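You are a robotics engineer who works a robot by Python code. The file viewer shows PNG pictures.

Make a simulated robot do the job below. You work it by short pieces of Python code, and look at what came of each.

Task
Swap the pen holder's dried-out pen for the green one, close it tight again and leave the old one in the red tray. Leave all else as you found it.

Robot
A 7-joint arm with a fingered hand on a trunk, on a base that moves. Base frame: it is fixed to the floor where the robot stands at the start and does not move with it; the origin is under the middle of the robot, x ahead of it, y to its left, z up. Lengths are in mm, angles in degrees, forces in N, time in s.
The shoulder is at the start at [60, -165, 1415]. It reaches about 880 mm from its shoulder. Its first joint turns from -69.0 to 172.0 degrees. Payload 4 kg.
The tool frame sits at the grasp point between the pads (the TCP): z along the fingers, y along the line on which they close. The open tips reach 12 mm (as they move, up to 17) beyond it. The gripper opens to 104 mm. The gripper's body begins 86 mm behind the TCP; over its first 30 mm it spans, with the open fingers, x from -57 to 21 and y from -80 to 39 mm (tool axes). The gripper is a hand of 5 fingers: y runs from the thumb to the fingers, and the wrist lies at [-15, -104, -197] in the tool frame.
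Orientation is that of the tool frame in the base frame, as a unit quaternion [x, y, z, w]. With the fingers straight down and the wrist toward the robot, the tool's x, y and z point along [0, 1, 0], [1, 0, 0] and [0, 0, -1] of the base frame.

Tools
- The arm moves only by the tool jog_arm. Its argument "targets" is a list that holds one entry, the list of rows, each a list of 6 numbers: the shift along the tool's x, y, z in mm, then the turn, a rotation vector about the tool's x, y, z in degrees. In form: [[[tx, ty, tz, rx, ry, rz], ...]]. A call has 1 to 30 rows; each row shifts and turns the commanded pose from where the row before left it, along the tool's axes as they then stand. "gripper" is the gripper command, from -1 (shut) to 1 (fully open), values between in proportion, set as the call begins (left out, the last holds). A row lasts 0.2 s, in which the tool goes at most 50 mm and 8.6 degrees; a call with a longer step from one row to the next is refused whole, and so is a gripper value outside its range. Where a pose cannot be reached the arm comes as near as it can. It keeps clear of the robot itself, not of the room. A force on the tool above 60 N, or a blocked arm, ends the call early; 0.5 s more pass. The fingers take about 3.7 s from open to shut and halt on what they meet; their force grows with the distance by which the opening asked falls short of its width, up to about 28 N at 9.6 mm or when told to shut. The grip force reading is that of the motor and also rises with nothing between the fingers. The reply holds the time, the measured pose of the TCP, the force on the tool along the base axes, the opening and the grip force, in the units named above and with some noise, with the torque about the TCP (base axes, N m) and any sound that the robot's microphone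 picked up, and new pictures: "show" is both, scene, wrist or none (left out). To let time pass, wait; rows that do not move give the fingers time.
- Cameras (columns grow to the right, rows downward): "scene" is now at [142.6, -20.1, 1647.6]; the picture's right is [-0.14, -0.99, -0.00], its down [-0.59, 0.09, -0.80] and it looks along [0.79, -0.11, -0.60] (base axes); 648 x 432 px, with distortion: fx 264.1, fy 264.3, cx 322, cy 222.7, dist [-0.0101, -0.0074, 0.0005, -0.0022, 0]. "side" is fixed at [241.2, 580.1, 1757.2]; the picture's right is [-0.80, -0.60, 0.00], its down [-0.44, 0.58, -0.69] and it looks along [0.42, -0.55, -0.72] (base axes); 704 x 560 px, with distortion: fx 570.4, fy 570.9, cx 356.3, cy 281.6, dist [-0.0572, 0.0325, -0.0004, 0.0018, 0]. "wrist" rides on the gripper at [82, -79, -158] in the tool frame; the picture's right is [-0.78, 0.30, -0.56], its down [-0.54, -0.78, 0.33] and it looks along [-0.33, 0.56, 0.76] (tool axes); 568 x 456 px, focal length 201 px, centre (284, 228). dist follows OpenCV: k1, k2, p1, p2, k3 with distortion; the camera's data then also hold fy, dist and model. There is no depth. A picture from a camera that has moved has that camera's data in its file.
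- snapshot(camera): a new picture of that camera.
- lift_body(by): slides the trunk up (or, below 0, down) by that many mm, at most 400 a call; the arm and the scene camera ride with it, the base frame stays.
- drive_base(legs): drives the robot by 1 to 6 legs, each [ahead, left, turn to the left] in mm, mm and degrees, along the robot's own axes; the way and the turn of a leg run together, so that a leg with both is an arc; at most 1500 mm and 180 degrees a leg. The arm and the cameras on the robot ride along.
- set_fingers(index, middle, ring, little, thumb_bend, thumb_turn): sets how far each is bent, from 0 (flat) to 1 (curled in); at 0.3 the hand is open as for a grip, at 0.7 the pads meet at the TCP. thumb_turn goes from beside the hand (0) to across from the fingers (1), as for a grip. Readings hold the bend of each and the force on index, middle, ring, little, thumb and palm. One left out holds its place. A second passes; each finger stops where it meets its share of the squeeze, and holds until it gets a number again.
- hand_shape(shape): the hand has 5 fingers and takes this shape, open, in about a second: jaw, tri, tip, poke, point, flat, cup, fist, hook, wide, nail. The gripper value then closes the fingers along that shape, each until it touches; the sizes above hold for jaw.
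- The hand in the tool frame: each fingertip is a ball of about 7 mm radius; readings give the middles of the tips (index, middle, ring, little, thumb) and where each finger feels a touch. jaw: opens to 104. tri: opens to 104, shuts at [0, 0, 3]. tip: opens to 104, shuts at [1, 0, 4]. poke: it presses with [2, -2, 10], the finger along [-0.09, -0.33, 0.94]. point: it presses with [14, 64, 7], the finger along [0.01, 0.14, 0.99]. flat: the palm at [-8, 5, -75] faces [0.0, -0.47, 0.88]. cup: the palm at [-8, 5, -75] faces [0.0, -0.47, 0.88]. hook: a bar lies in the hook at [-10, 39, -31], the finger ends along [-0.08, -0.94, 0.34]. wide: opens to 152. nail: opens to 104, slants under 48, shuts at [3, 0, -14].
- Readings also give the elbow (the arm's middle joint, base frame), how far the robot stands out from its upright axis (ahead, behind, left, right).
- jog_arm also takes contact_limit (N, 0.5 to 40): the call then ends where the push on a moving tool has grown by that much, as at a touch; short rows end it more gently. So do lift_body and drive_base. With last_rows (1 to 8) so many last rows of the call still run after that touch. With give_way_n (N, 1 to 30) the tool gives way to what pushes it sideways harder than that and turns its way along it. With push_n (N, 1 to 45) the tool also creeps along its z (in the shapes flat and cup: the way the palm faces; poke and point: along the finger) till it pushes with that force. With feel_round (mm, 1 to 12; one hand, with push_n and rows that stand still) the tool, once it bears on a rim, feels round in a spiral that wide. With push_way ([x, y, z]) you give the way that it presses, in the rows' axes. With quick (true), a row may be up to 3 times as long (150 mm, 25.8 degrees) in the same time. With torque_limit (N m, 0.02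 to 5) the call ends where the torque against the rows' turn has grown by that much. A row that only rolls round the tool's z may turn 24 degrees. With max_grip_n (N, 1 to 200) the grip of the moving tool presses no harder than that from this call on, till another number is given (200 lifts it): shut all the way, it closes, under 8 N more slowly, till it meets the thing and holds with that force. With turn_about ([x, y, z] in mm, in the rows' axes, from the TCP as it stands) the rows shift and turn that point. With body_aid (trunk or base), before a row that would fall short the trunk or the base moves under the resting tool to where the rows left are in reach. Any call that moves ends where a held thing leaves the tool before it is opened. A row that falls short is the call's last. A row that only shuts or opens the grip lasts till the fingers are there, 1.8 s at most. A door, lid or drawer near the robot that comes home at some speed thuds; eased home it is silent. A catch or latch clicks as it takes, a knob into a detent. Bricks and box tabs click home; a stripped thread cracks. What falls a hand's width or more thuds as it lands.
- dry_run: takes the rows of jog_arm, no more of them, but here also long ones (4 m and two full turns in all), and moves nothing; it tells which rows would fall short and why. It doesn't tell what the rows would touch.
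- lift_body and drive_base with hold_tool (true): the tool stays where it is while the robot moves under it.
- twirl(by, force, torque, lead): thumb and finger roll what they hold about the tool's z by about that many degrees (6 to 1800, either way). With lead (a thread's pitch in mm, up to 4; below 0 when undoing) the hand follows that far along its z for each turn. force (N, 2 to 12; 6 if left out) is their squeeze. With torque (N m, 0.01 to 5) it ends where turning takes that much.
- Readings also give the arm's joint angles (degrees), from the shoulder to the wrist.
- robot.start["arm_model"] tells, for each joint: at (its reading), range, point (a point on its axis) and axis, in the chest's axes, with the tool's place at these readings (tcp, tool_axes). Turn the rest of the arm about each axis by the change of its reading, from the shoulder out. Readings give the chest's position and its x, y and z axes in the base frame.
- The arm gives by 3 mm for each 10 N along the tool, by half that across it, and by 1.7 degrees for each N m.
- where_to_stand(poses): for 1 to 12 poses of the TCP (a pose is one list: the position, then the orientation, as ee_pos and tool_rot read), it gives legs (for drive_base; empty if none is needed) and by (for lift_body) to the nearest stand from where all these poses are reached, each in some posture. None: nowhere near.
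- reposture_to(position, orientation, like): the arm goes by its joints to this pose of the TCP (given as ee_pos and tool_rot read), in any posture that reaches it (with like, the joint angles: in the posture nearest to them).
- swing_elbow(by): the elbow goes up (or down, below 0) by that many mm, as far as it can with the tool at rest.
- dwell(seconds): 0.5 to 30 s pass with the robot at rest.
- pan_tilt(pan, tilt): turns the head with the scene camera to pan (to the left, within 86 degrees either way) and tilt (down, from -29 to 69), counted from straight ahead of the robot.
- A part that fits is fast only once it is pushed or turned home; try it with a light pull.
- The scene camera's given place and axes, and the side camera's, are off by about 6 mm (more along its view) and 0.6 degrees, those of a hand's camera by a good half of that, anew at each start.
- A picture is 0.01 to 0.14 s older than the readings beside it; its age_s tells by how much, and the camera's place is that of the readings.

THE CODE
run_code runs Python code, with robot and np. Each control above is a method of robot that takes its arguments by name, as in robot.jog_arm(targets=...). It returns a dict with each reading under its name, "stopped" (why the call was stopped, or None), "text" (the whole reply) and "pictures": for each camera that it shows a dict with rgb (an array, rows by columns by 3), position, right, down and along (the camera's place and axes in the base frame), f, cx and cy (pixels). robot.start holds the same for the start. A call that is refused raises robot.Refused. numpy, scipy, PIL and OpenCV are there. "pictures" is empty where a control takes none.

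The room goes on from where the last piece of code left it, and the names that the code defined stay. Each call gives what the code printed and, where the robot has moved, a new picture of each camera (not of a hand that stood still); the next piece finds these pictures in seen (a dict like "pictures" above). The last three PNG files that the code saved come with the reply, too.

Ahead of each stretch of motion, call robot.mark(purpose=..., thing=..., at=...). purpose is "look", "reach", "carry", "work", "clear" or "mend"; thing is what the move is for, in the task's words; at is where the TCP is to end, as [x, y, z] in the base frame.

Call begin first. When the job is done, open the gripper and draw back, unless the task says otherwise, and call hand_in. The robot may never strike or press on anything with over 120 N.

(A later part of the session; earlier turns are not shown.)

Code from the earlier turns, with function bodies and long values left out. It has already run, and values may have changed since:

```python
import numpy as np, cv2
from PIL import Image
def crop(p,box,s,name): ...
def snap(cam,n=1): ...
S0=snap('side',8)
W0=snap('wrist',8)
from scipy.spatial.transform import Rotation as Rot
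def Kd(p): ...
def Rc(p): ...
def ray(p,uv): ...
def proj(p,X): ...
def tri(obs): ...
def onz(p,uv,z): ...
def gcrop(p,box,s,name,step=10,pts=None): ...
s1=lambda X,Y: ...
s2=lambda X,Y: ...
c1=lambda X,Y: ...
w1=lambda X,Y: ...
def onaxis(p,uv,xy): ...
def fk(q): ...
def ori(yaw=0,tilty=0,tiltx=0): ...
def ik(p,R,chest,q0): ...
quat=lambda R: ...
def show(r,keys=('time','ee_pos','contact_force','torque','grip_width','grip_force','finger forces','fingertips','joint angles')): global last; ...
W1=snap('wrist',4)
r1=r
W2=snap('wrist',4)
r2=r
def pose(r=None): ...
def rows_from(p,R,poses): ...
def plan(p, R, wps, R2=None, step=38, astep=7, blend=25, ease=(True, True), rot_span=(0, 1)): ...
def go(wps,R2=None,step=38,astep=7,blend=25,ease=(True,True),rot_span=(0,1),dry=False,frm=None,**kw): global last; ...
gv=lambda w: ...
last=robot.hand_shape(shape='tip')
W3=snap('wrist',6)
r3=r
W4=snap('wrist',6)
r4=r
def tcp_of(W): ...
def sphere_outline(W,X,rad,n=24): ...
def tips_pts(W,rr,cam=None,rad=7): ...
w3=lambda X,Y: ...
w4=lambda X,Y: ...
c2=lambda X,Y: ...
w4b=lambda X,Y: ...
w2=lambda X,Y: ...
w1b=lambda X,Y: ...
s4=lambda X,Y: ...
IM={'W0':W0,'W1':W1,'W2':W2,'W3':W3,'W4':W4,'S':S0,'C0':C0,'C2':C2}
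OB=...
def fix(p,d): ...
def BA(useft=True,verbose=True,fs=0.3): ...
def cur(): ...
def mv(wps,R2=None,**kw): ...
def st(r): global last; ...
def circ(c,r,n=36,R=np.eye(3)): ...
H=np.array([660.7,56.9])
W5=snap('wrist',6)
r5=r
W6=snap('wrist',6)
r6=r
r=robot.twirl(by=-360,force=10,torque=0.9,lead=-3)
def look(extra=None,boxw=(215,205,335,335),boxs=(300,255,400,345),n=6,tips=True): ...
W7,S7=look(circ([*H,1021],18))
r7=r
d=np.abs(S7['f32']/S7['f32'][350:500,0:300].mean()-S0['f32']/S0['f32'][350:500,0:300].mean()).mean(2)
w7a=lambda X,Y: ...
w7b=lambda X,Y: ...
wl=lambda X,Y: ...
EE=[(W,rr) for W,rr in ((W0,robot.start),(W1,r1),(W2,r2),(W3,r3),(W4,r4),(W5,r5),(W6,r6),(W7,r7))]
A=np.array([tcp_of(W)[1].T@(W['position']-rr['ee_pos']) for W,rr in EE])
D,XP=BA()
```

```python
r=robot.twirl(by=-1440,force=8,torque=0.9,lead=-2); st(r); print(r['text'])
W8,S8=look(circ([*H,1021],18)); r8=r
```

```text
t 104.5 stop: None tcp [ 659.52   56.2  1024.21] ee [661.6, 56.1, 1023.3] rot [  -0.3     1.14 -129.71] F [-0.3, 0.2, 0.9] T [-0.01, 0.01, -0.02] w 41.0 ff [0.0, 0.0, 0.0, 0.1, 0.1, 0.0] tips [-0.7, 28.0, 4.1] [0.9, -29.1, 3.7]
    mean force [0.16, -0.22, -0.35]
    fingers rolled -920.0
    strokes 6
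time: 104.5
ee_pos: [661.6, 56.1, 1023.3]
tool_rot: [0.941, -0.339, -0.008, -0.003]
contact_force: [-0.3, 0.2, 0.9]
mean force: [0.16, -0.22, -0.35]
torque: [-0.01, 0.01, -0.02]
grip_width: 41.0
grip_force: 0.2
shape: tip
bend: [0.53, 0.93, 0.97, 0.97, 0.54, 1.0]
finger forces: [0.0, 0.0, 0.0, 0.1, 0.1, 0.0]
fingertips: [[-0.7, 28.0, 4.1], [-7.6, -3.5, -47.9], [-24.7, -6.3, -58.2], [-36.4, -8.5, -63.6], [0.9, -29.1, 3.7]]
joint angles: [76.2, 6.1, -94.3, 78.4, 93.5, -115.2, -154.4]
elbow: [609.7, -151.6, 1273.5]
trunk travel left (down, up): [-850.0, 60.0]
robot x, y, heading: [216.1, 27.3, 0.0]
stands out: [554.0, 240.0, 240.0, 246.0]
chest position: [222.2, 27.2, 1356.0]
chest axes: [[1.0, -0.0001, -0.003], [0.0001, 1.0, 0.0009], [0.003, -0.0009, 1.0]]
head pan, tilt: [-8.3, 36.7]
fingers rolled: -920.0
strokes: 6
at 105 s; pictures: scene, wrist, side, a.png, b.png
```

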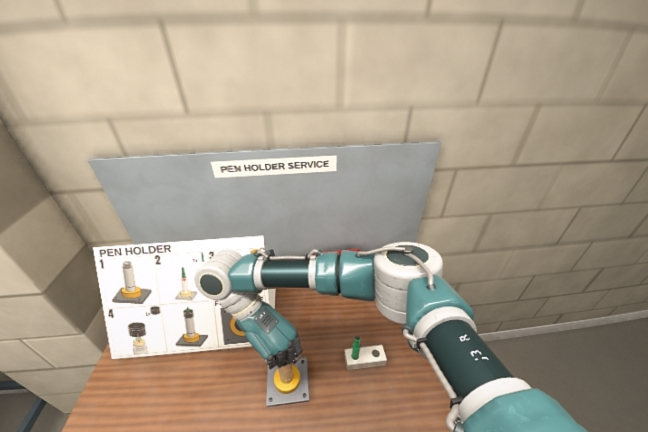

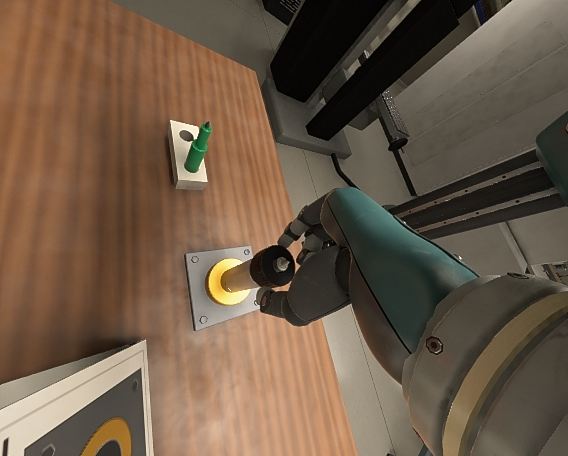

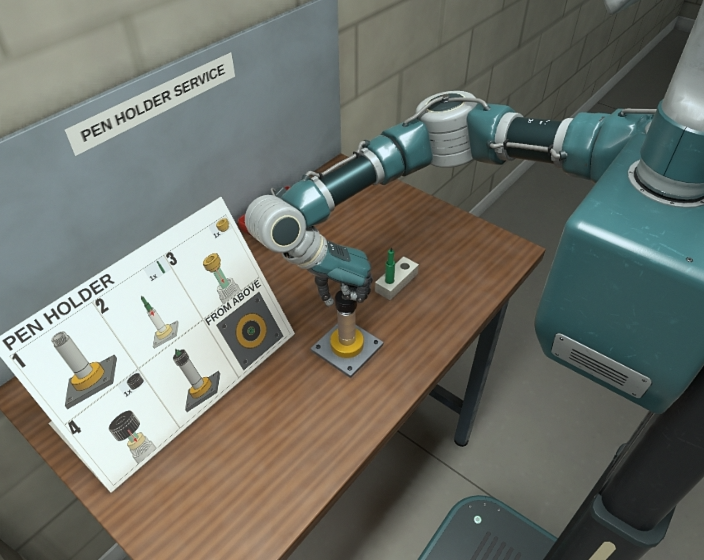

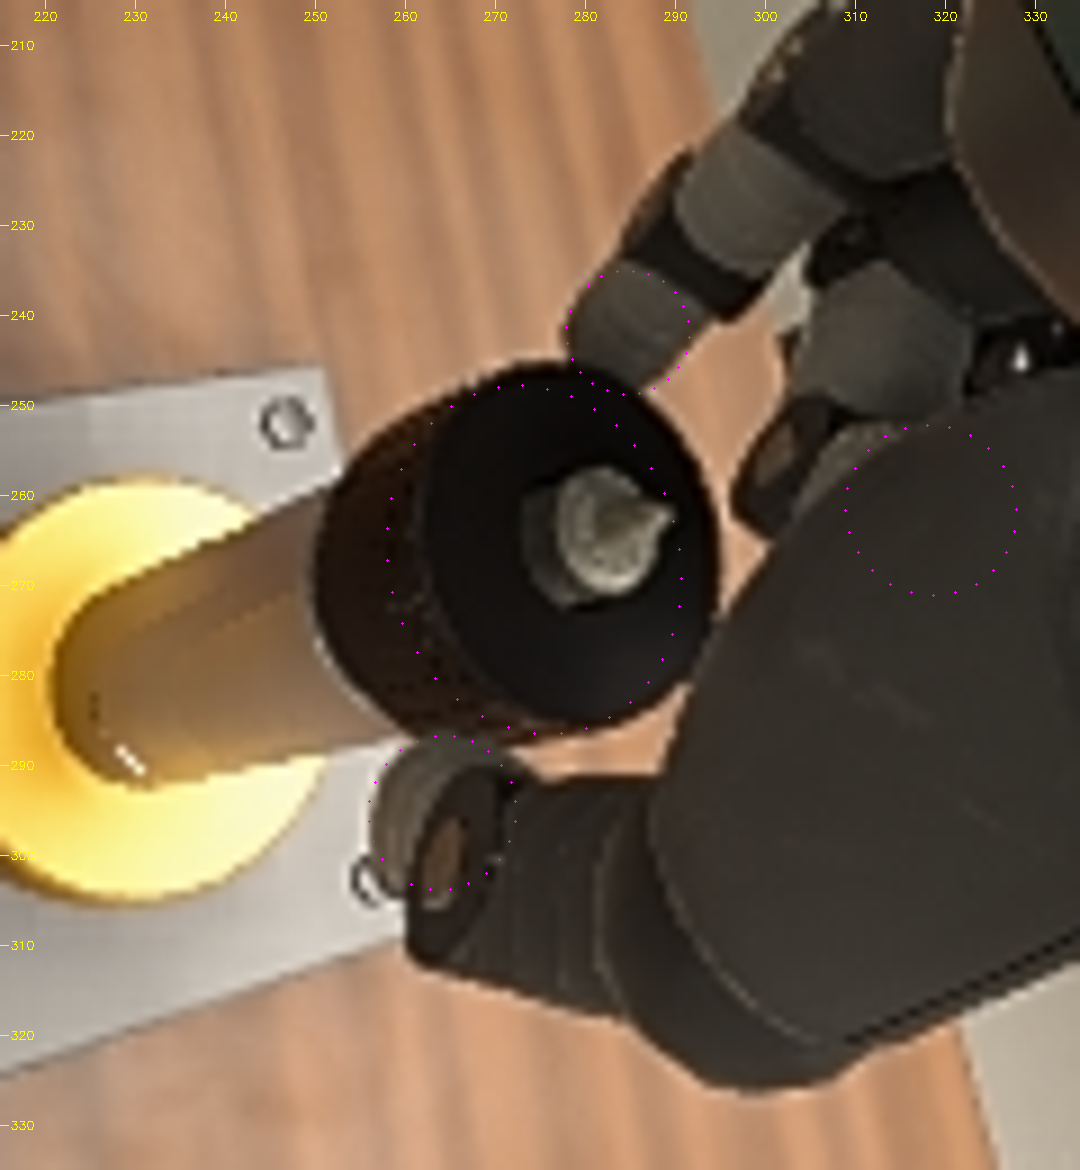

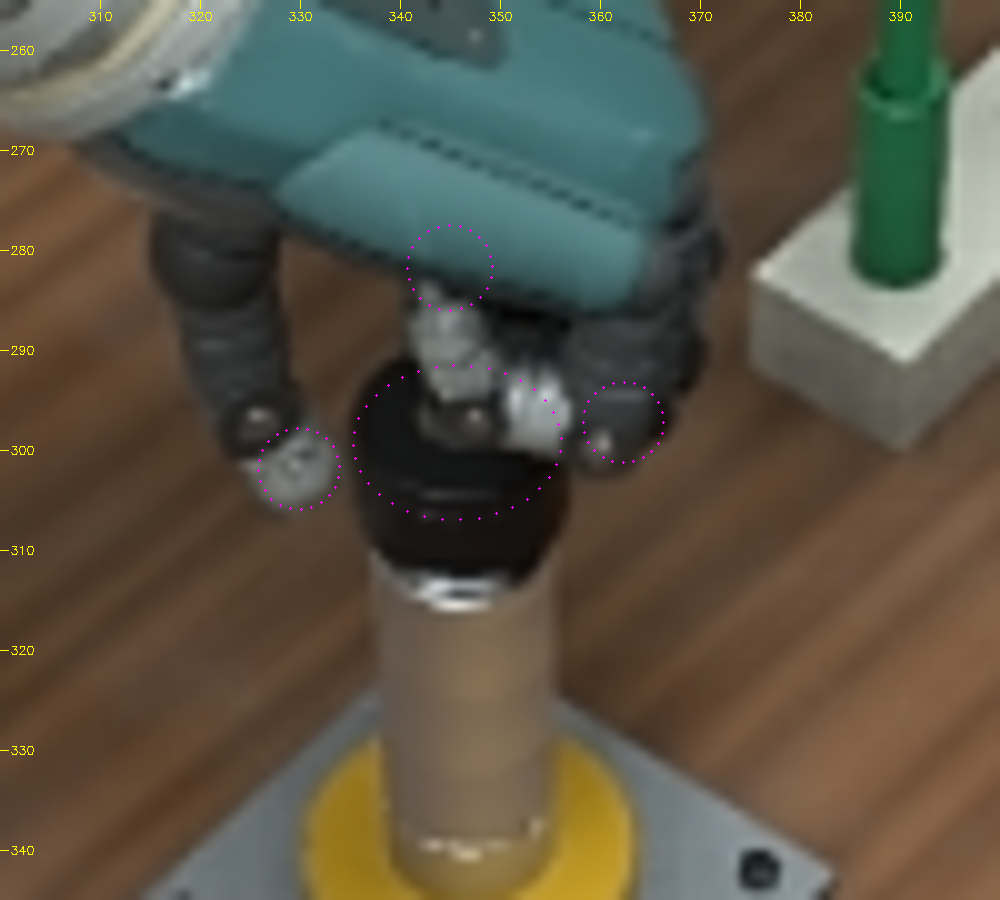

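```python
r=robot.twirl(by=-720,force=8,torque=0.9,lead=-2); st(r); print(r['text'])
W9,S9=look(circ([*H,1021],18)); r9=r
```

```text
t 119.8 stop: it has come off its thread and is still held tcp [ 662.01   56.89 1031.1 ] ee [661.5, 57.2, 1030.0] rot [  -0.6     1.37 -129.73] F [0.1, -0.1, -0.6] T [-0.01, -0.04, -0.02] w 31.9 ff [7.0, 0.2, 0.1, 0.1, 7.4, 0.1] tips [0.3, 23.4, 4.2] [-1.0, -22.9, 3.7]
    touch [[0.5, 17.7, 3.8], None, None, None, [-0.5, -18.0, 3.0]]
    fingers rolled -180.0
    strokes 2
time: 119.8
ee_pos: [661.5, 57.2, 1030.0]
tool_rot: [0.941, -0.339, -0.01, -0.002]
contact_force: [0.1, -0.1, -0.6]
torque: [-0.01, -0.04, -0.02]
grip_width: 31.9
grip_force: 8.3
shape: tip
bend: [0.57, 1.0, 1.0, 1.0, 0.57, 1.0]
finger forces: [7.0, 0.2, 0.1, 0.1, 7.4, 0.1]
fingertips: [[0.3, 23.4, 4.2], [-8.9, -1.6, -58.9], [-25.3, -3.7, -64.8], [-36.5, -6.0, -70.6], [-1.0, -22.9, 3.7]]
touch: [[0.5, 17.7, 3.8], -, -, -, [-0.5, -18.0, 3.0]]
joint angles: [80.3, 5.9, -99.0, 78.7, 98.5, -111.9, -154.9]
elbow: [614.3, -151.3, 1295.0]
trunk travel left (down, up): [-850.0, 60.0]
robot x, y, heading: [216.1, 27.3, 0.0]
stands out: [555.0, 240.0, 240.0, 247.0]
chest position: [222.5, 27.3, 1356.3]
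chest axes: [[1.0, -0.0001, -0.0032], [0.0001, 1.0, 0.0008], [0.0032, -0.0008, 1.0]]
head pan, tilt: [-8.3, 36.7]
fingers rolled: -180.0
strokes: 2
stopped: it has come off its thread and is still held
at 120 s; pictures: scene, wrist, side, a.png, b.png
```

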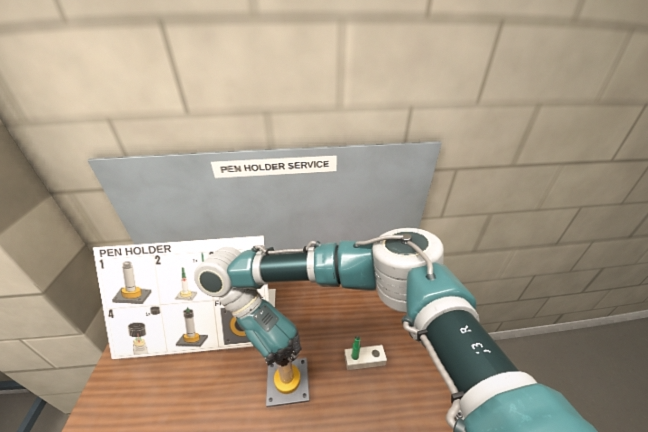

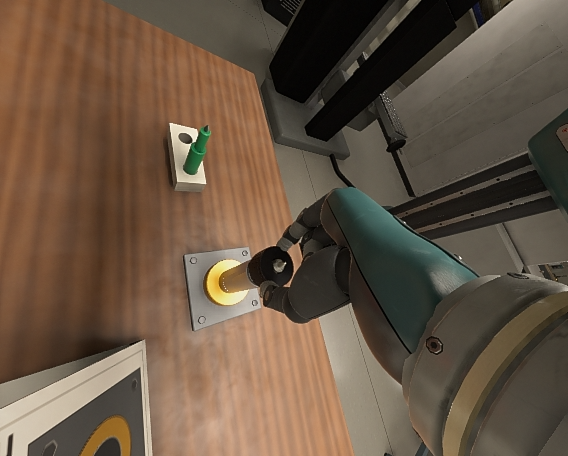

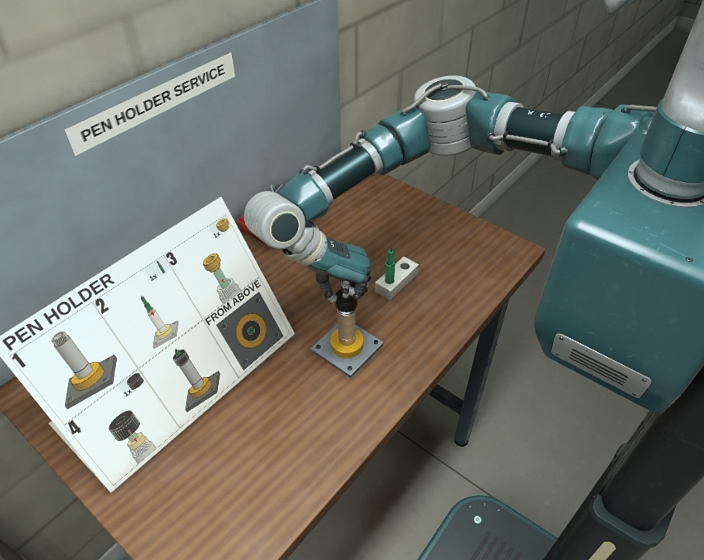

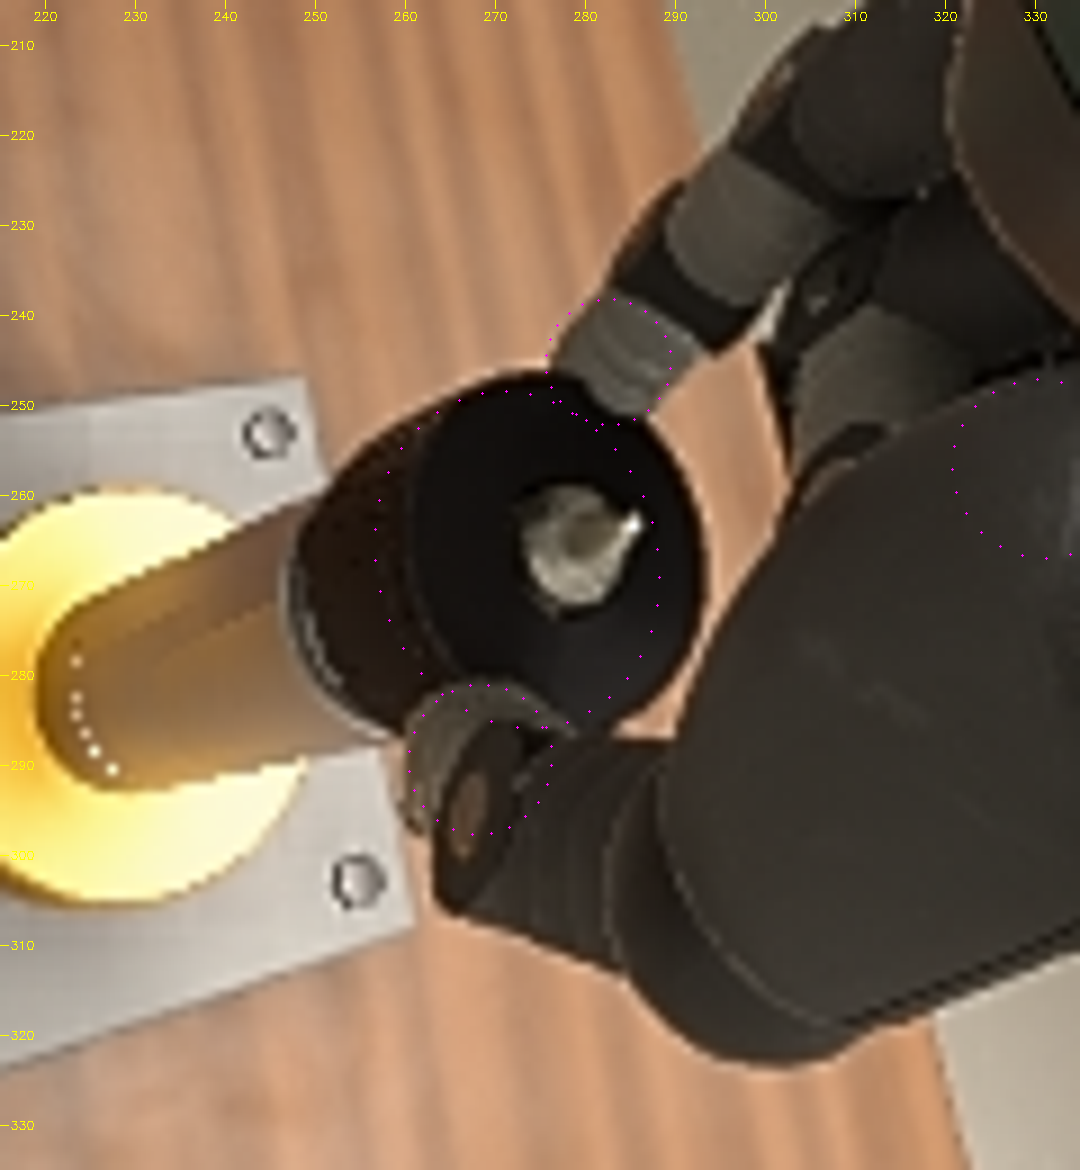

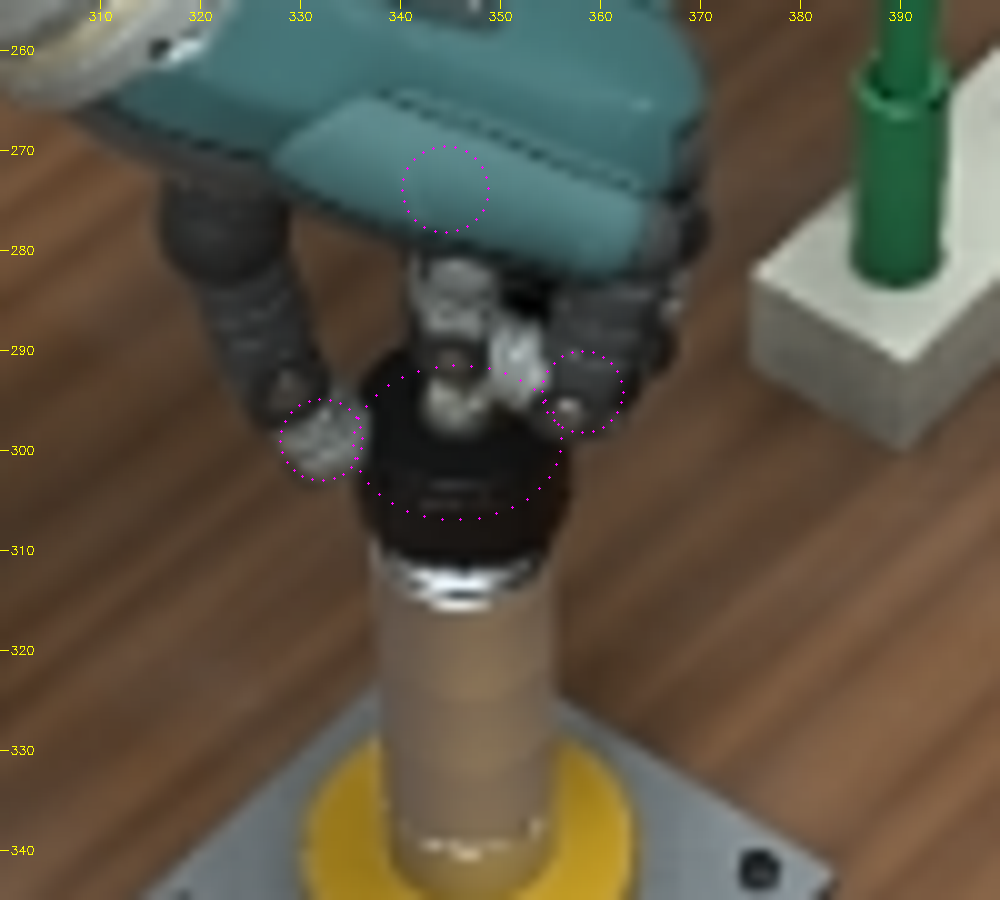

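```python
CAP=np.array([575.,-105.]); COL=np.array([582.,-35.])
robot.mark(purpose='carry',thing="pen holder's cap",at=[575,-105,903])
p,R=cur(); print(R[:,2])
print(mv([[661,57,1080]],ori(230),step=8,dry=True))
r=mv([[661,57,1080]],ori(230),step=8,contact_limit=5)
W10,S10=look(None,tips=False); r10=r
```

```text
[-0.02  0.01 -1.  ]
every row is in reach
fingertips at the last pose, as now bent (base frame): [[646.0, 40.0, 1075.0], [655.0, 65.0, 1138.0], [644.0, 77.0, 1144.0], [636.0, 86.0, 1149.0], [675.0, 76.0, 1076.0]]
t 122.4 stop: None tcp [ 658.81   56.83 1079.78] ee [660.7, 57.7, 1078.9] rot [  -0.26    0.   -130.15] F [-0.2, 0.1, -1.1] T [-0.04, 0.02, 0.02] w 32.8 ff [9.3, 0.0, 0.1, 0.0, 9.3, 0.0] tips [0.0, 21.7, 3.6] [-0.2, -23.1, 3.0]
    touch [[0.1, 17.9, 4.0], None, None, None, [0.6, -18.4, 3.4]]
    joints allow a turn about the tool's z of [150.0, -20.0]
at 122 s; pictures: scene, wrist, side, a.png, b.png
```

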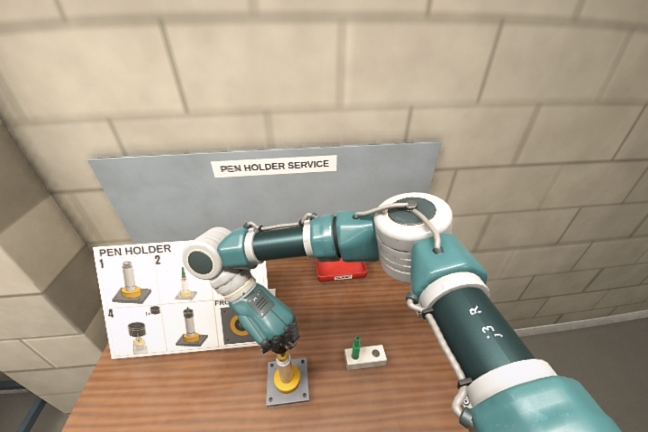

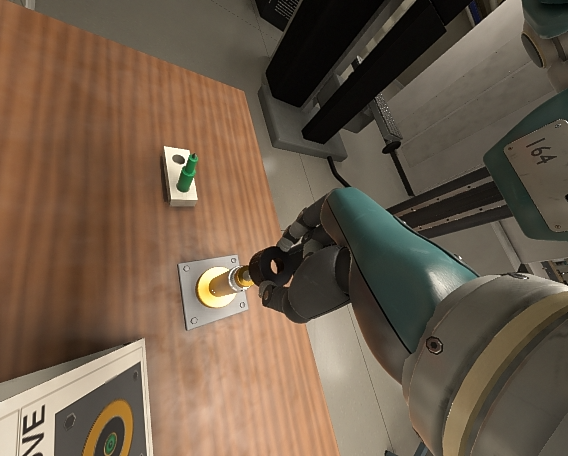

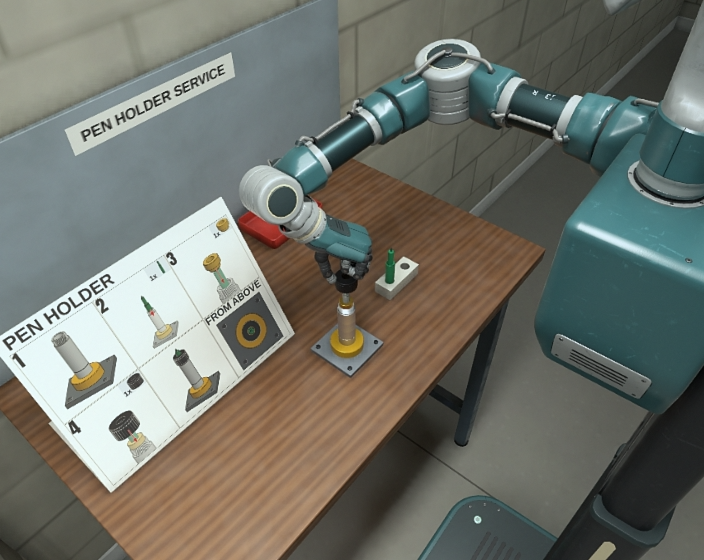

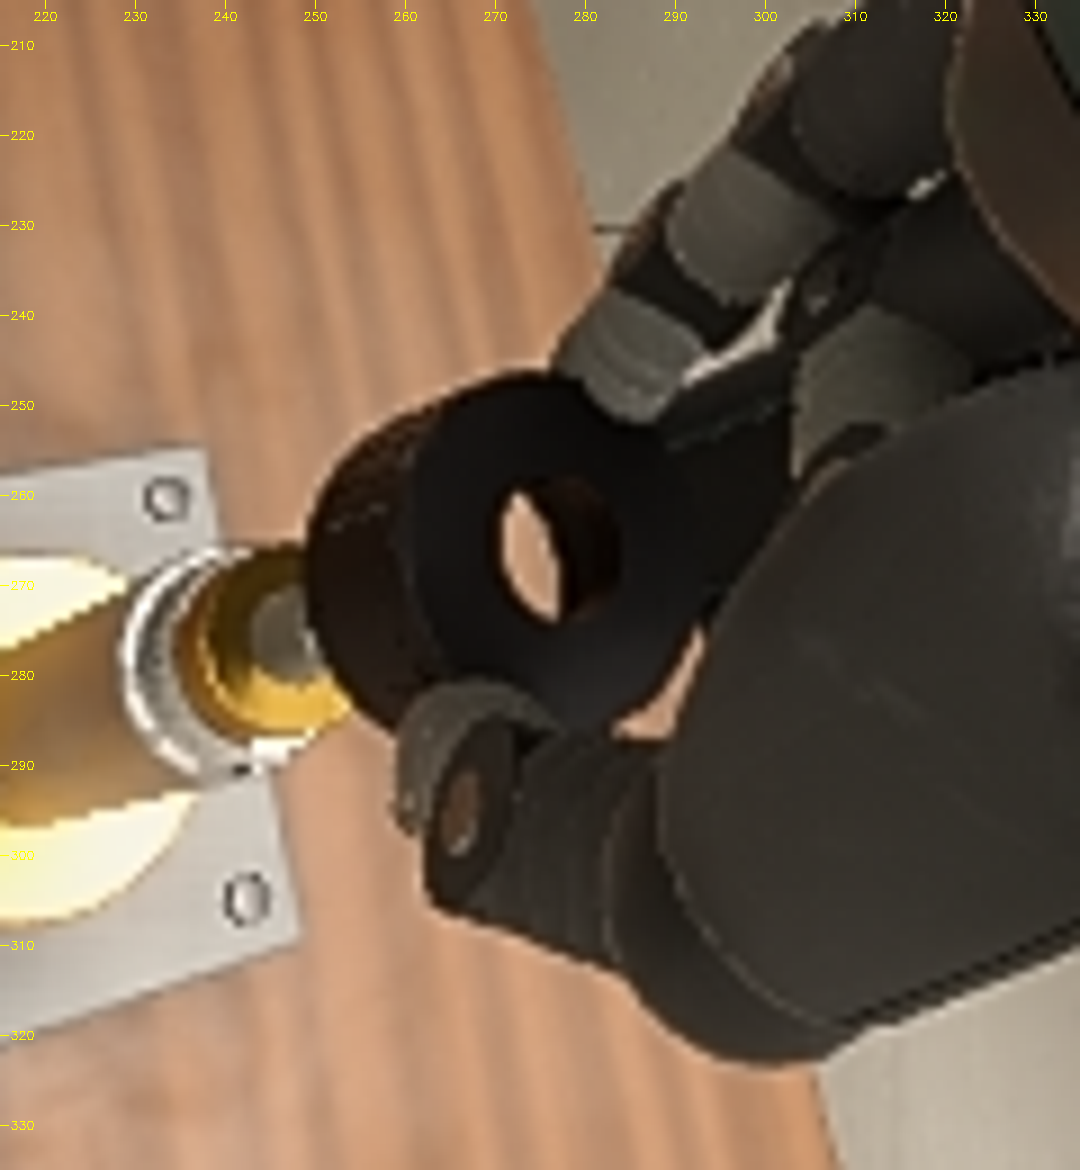

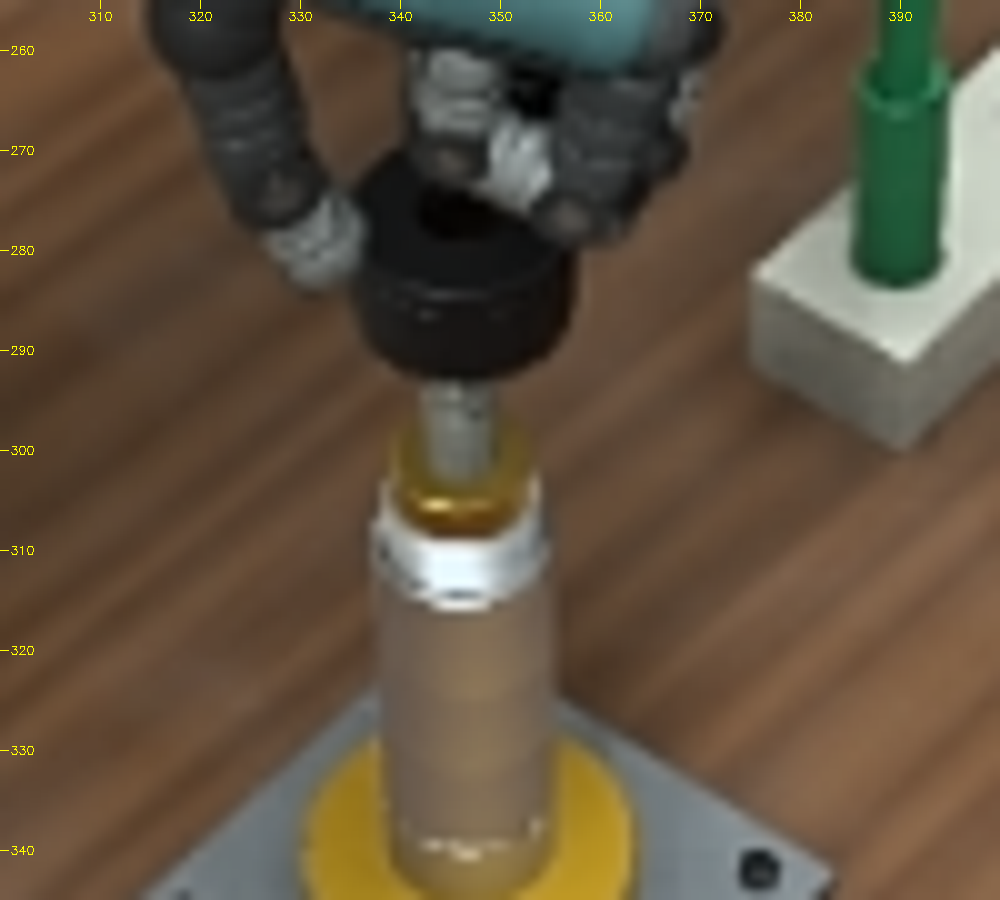

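```python
from scipy.interpolate import PchipInterpolator
def keyed(keys,n):
    # keys: (u,x,y,z,yaw,tilty); eased in u
    K=np.array(keys,float); f=PchipInterpolator(K[:,0],K[:,1:],axis=0)
    w=np.array([min(1,(i+1)/3,(n-i)/3) for i in range(n)]); u=np.cumsum(w)/w.sum()
    return [(v[:3],ori(*v[3:])) for v in f(np.clip(u,0,1))]
def chk(rows):
    a=np.array(rows); print('max step',np.linalg.norm(a[:,:3],axis=1).max(),np.linalg.norm(a[:,3:],axis=1).max()); print(robot.dry_run(targets=[rows])['text'])
p,R=cur()
rows=rows_from(p,R,keyed([(0,*p,230),(.3,630,5,1062,170),(.7,590,-75,1005,90),(1,*CAP,925,30)],27)); chk(rows)
```

```text
max step 12.701045971126032 8.000000000000039
every row is in reach
fingertips at the last pose, as now bent (base frame): [[597.0, -94.0, 920.0], [581.0, -114.0, 983.0], [587.0, -129.0, 989.0], [592.0, -140.0, 994.0], [559.0, -117.0, 921.0]]
at 122 s; pictures: scene, wrist, side
```

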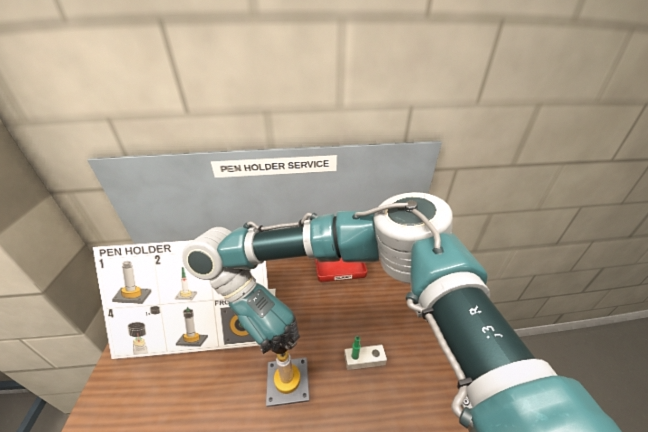

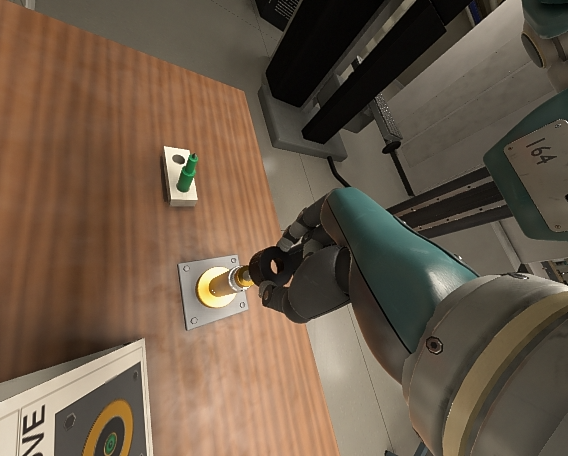

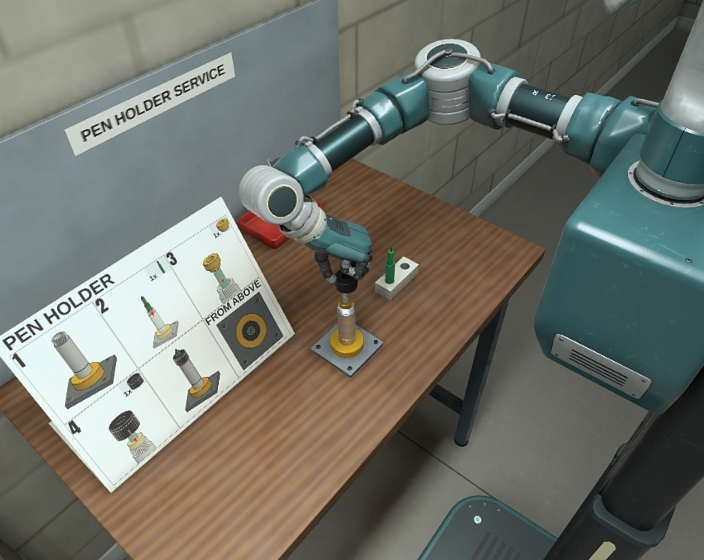

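```python
r=robot.jog_arm(targets=[rows]); st(r)
Wa=snap('wrist',4); Sa=snap('side',8); Ca=snap('scene',6); ra=r
if r['stopped'] is None:
    r=mv([[*CAP,897]],ori(30),step=2.5,ease=(False,False),contact_limit=3)
W11,S11=look(None,boxs=(380,250,480,340),tips=False); r11=r
gcrop(Sa,(325,283,369,323),24,'c.png',step=5)
```

```text
t 128.3 stop: None tcp [ 579.97 -105.11  924.77] ee [580.0, -104.5, 923.9] rot [-0.01 -0.1  29.98] F [0.6, 1.2, -0.5] T [-0.03, -0.02, -0.01] w 33.1 ff [9.1, 0.0, 0.0, 0.0, 9.2, 0.1] tips [0.0, 21.7, 3.6] [0.7, -24.8, 2.9]
    touch [[0.0, 18.4, 4.4], None, None, None, [0.8, -17.5, 2.4]]
    joints allow a turn about the tool's z of [80.0, -40.0]
t 131.1 stop: stopped in row 12: the force on the tool changed by as much as was asked; the commanded pose now lies on the row's line, as far along as the tool got tcp [ 573.86 -105.83  903.05] ee [574.9, -104.4, 903.2] rot [-0.06 -0.05 30.1 ] F [-0.7, 0.9, 2.1] T [0.01, -0.01, -0.04] w 33.2 ff [9.3, 0.1, 0.1, 0.1, 9.5, 0.0] tips [0.5, 21.9, 3.3] [1.2, -22.5, 3.3]
    touch [[-1.0, 17.9, 3.3], None, None, None, [-0.4, -17.5, 2.8]]
    joints allow a turn about the tool's z of [110.0, -40.0]
    stopped in row 12 the force on the tool changed by as much as was asked; the commanded pose now lies on the row's line, as far along as the tool got
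at 131 s; pictures: scene, wrist, side, a.png, b.png, c.png
```

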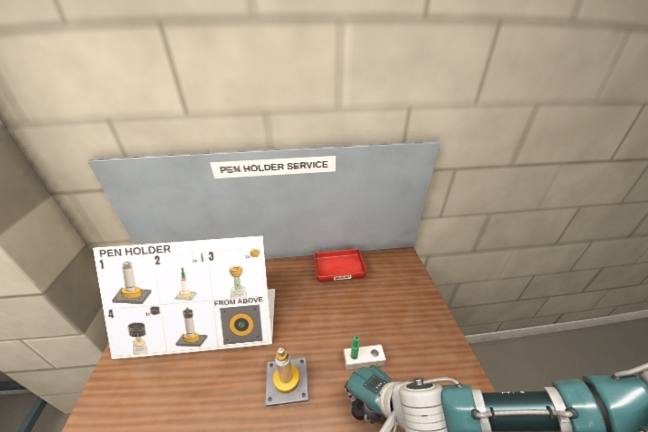

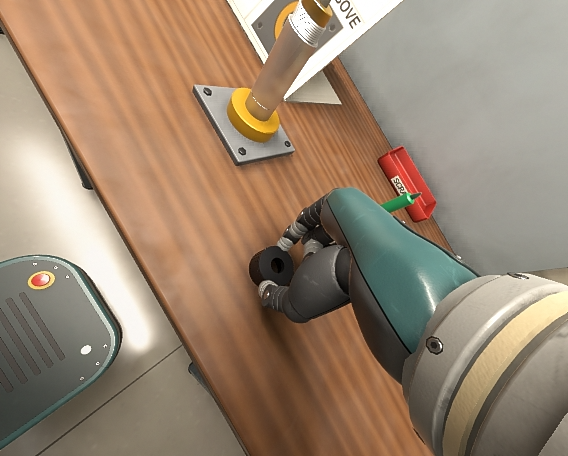

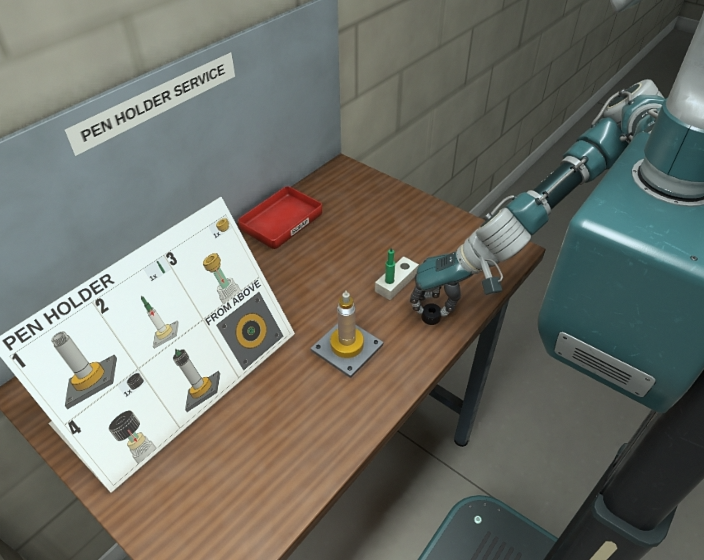

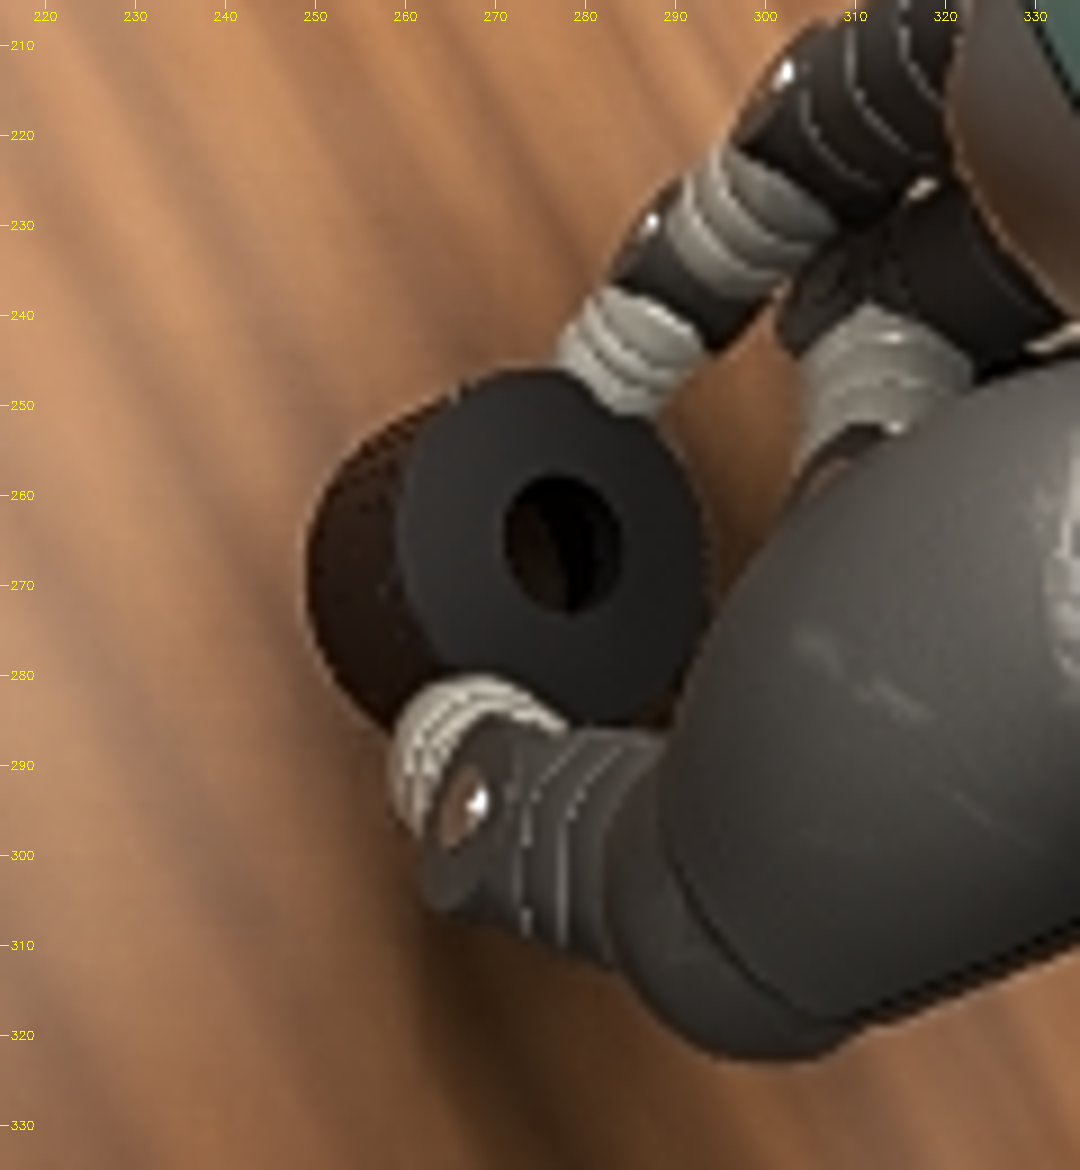

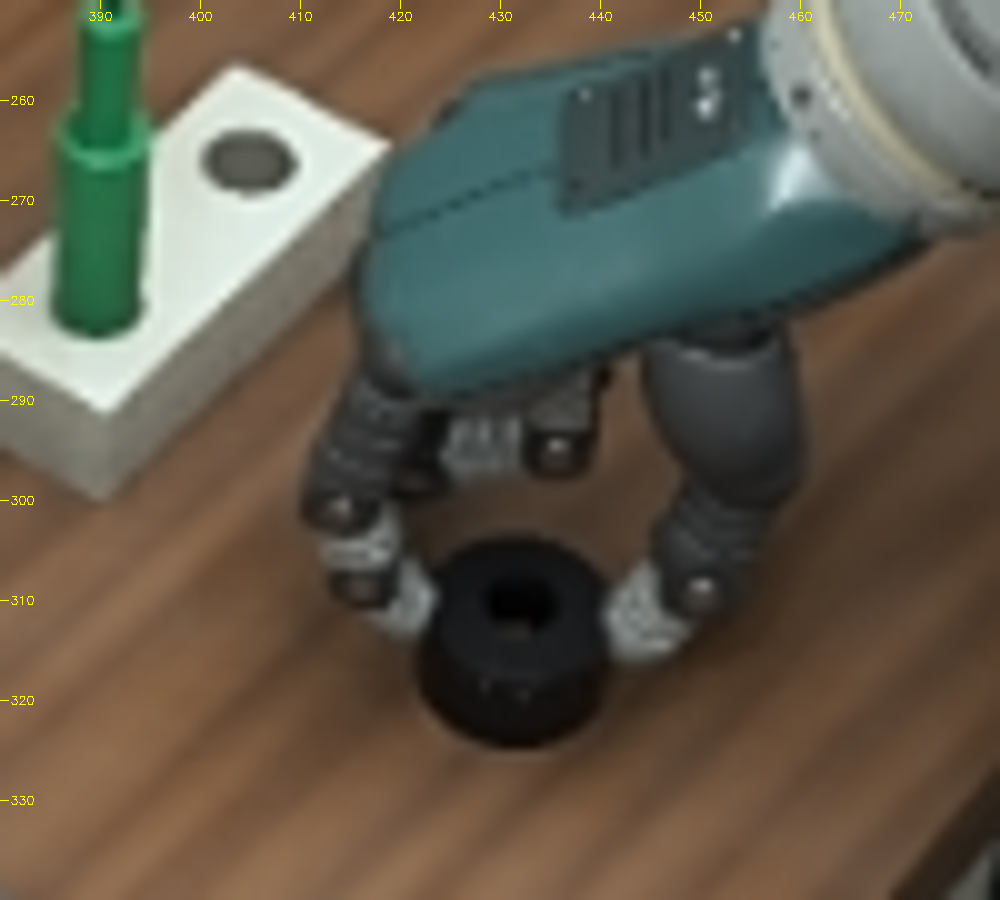

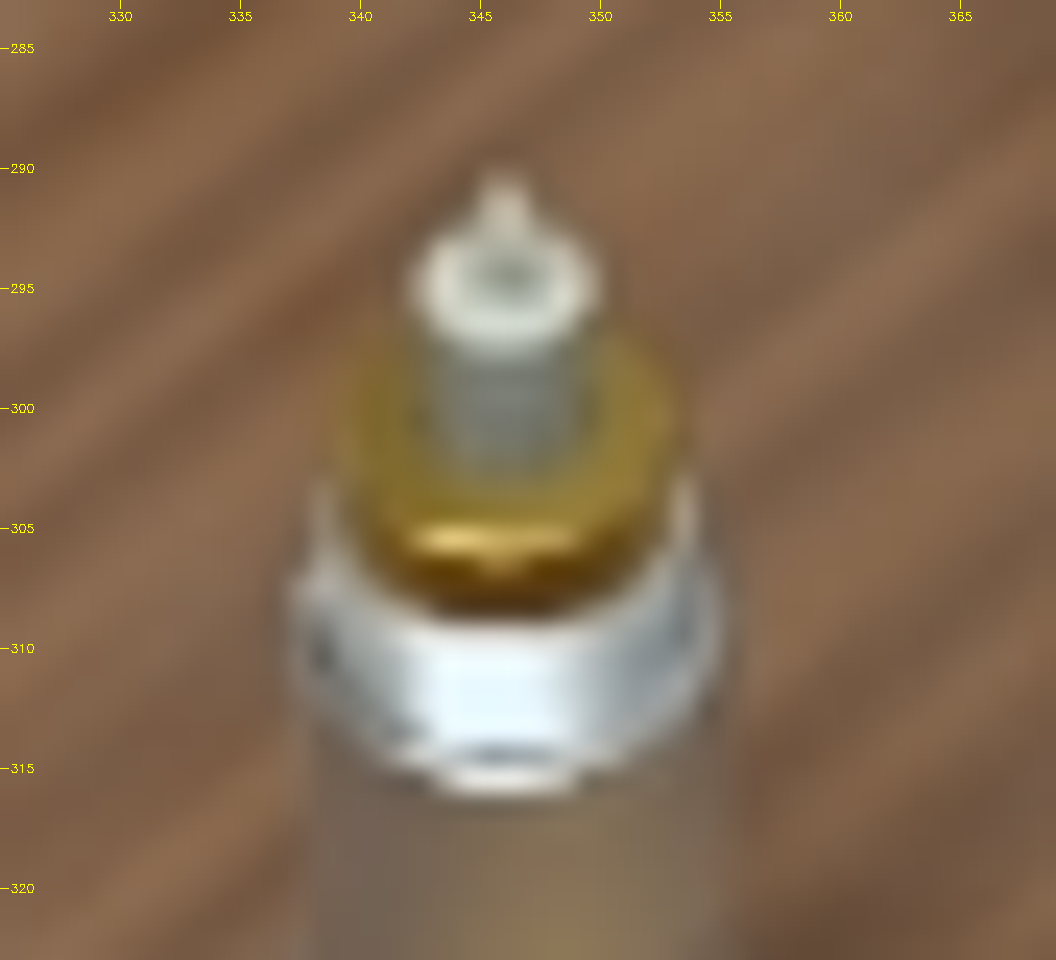

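```python
CAP=np.array([574.4,-105.1])
robot.mark(purpose='clear',thing="pen holder's cap",at=[578,-95,965])
r=robot.jog_arm(targets=[[[0]*6]],gripper=gv(48)); st(r)
W12=snap('wrist',4); r12=r
p,R=cur()
r=mv([[p[0],p[1],935],[580,-92,968]],ori(30),step=20,blend=12)
W13=snap('wrist',8); S13=snap('side',4); r13=r
u=proj(fix(W13,D['W']),[*H,1015])[0]; print(u)
gcrop(W13,(int(u[0])-45,int(u[1])-45,int(u[0])+45,int(u[1])+45),12,'a.png',step=5)
gcrop(Wa,(260,0,360,80),11,'b.png',step=5)
```

```text
t 132.6 stop: None tcp [ 572.97 -106.59  901.84] ee [574.5, -106.0, 902.4] rot [ 0.01 -0.03 30.14] F [0.4, 0.3, -0.7] T [0.03, 0.02, 0.01] w 48.3 ff [0.1, 0.0, 0.0, 0.0, 0.0, 0.0] tips [-0.2, 31.5, 4.4] [-0.1, -31.9, 2.9]
    mean force [-0.11, 0.09, 0.62]
    joints allow a turn about the tool's z of [110.0, -40.0]
t 134.2 stop: None tcp [581.09 -91.64 969.55] ee [581.4, -91.2, 969.6] rot [-0.08 -0.04 30.17] F [0.8, 0.1, -0.2] T [0.05, 0.01, -0.01] w 48.4 ff [0.0, 0.0, 0.0, 0.0, 0.0, 0.0] tips [-0.2, 31.5, 4.4] [-0.1, -31.9, 2.9]
    joints allow a turn about the tool's z of [70.0, -250.0]
[276.93  88.89]
at 134 s; pictures: scene, wrist, side, a.png, b.png
```

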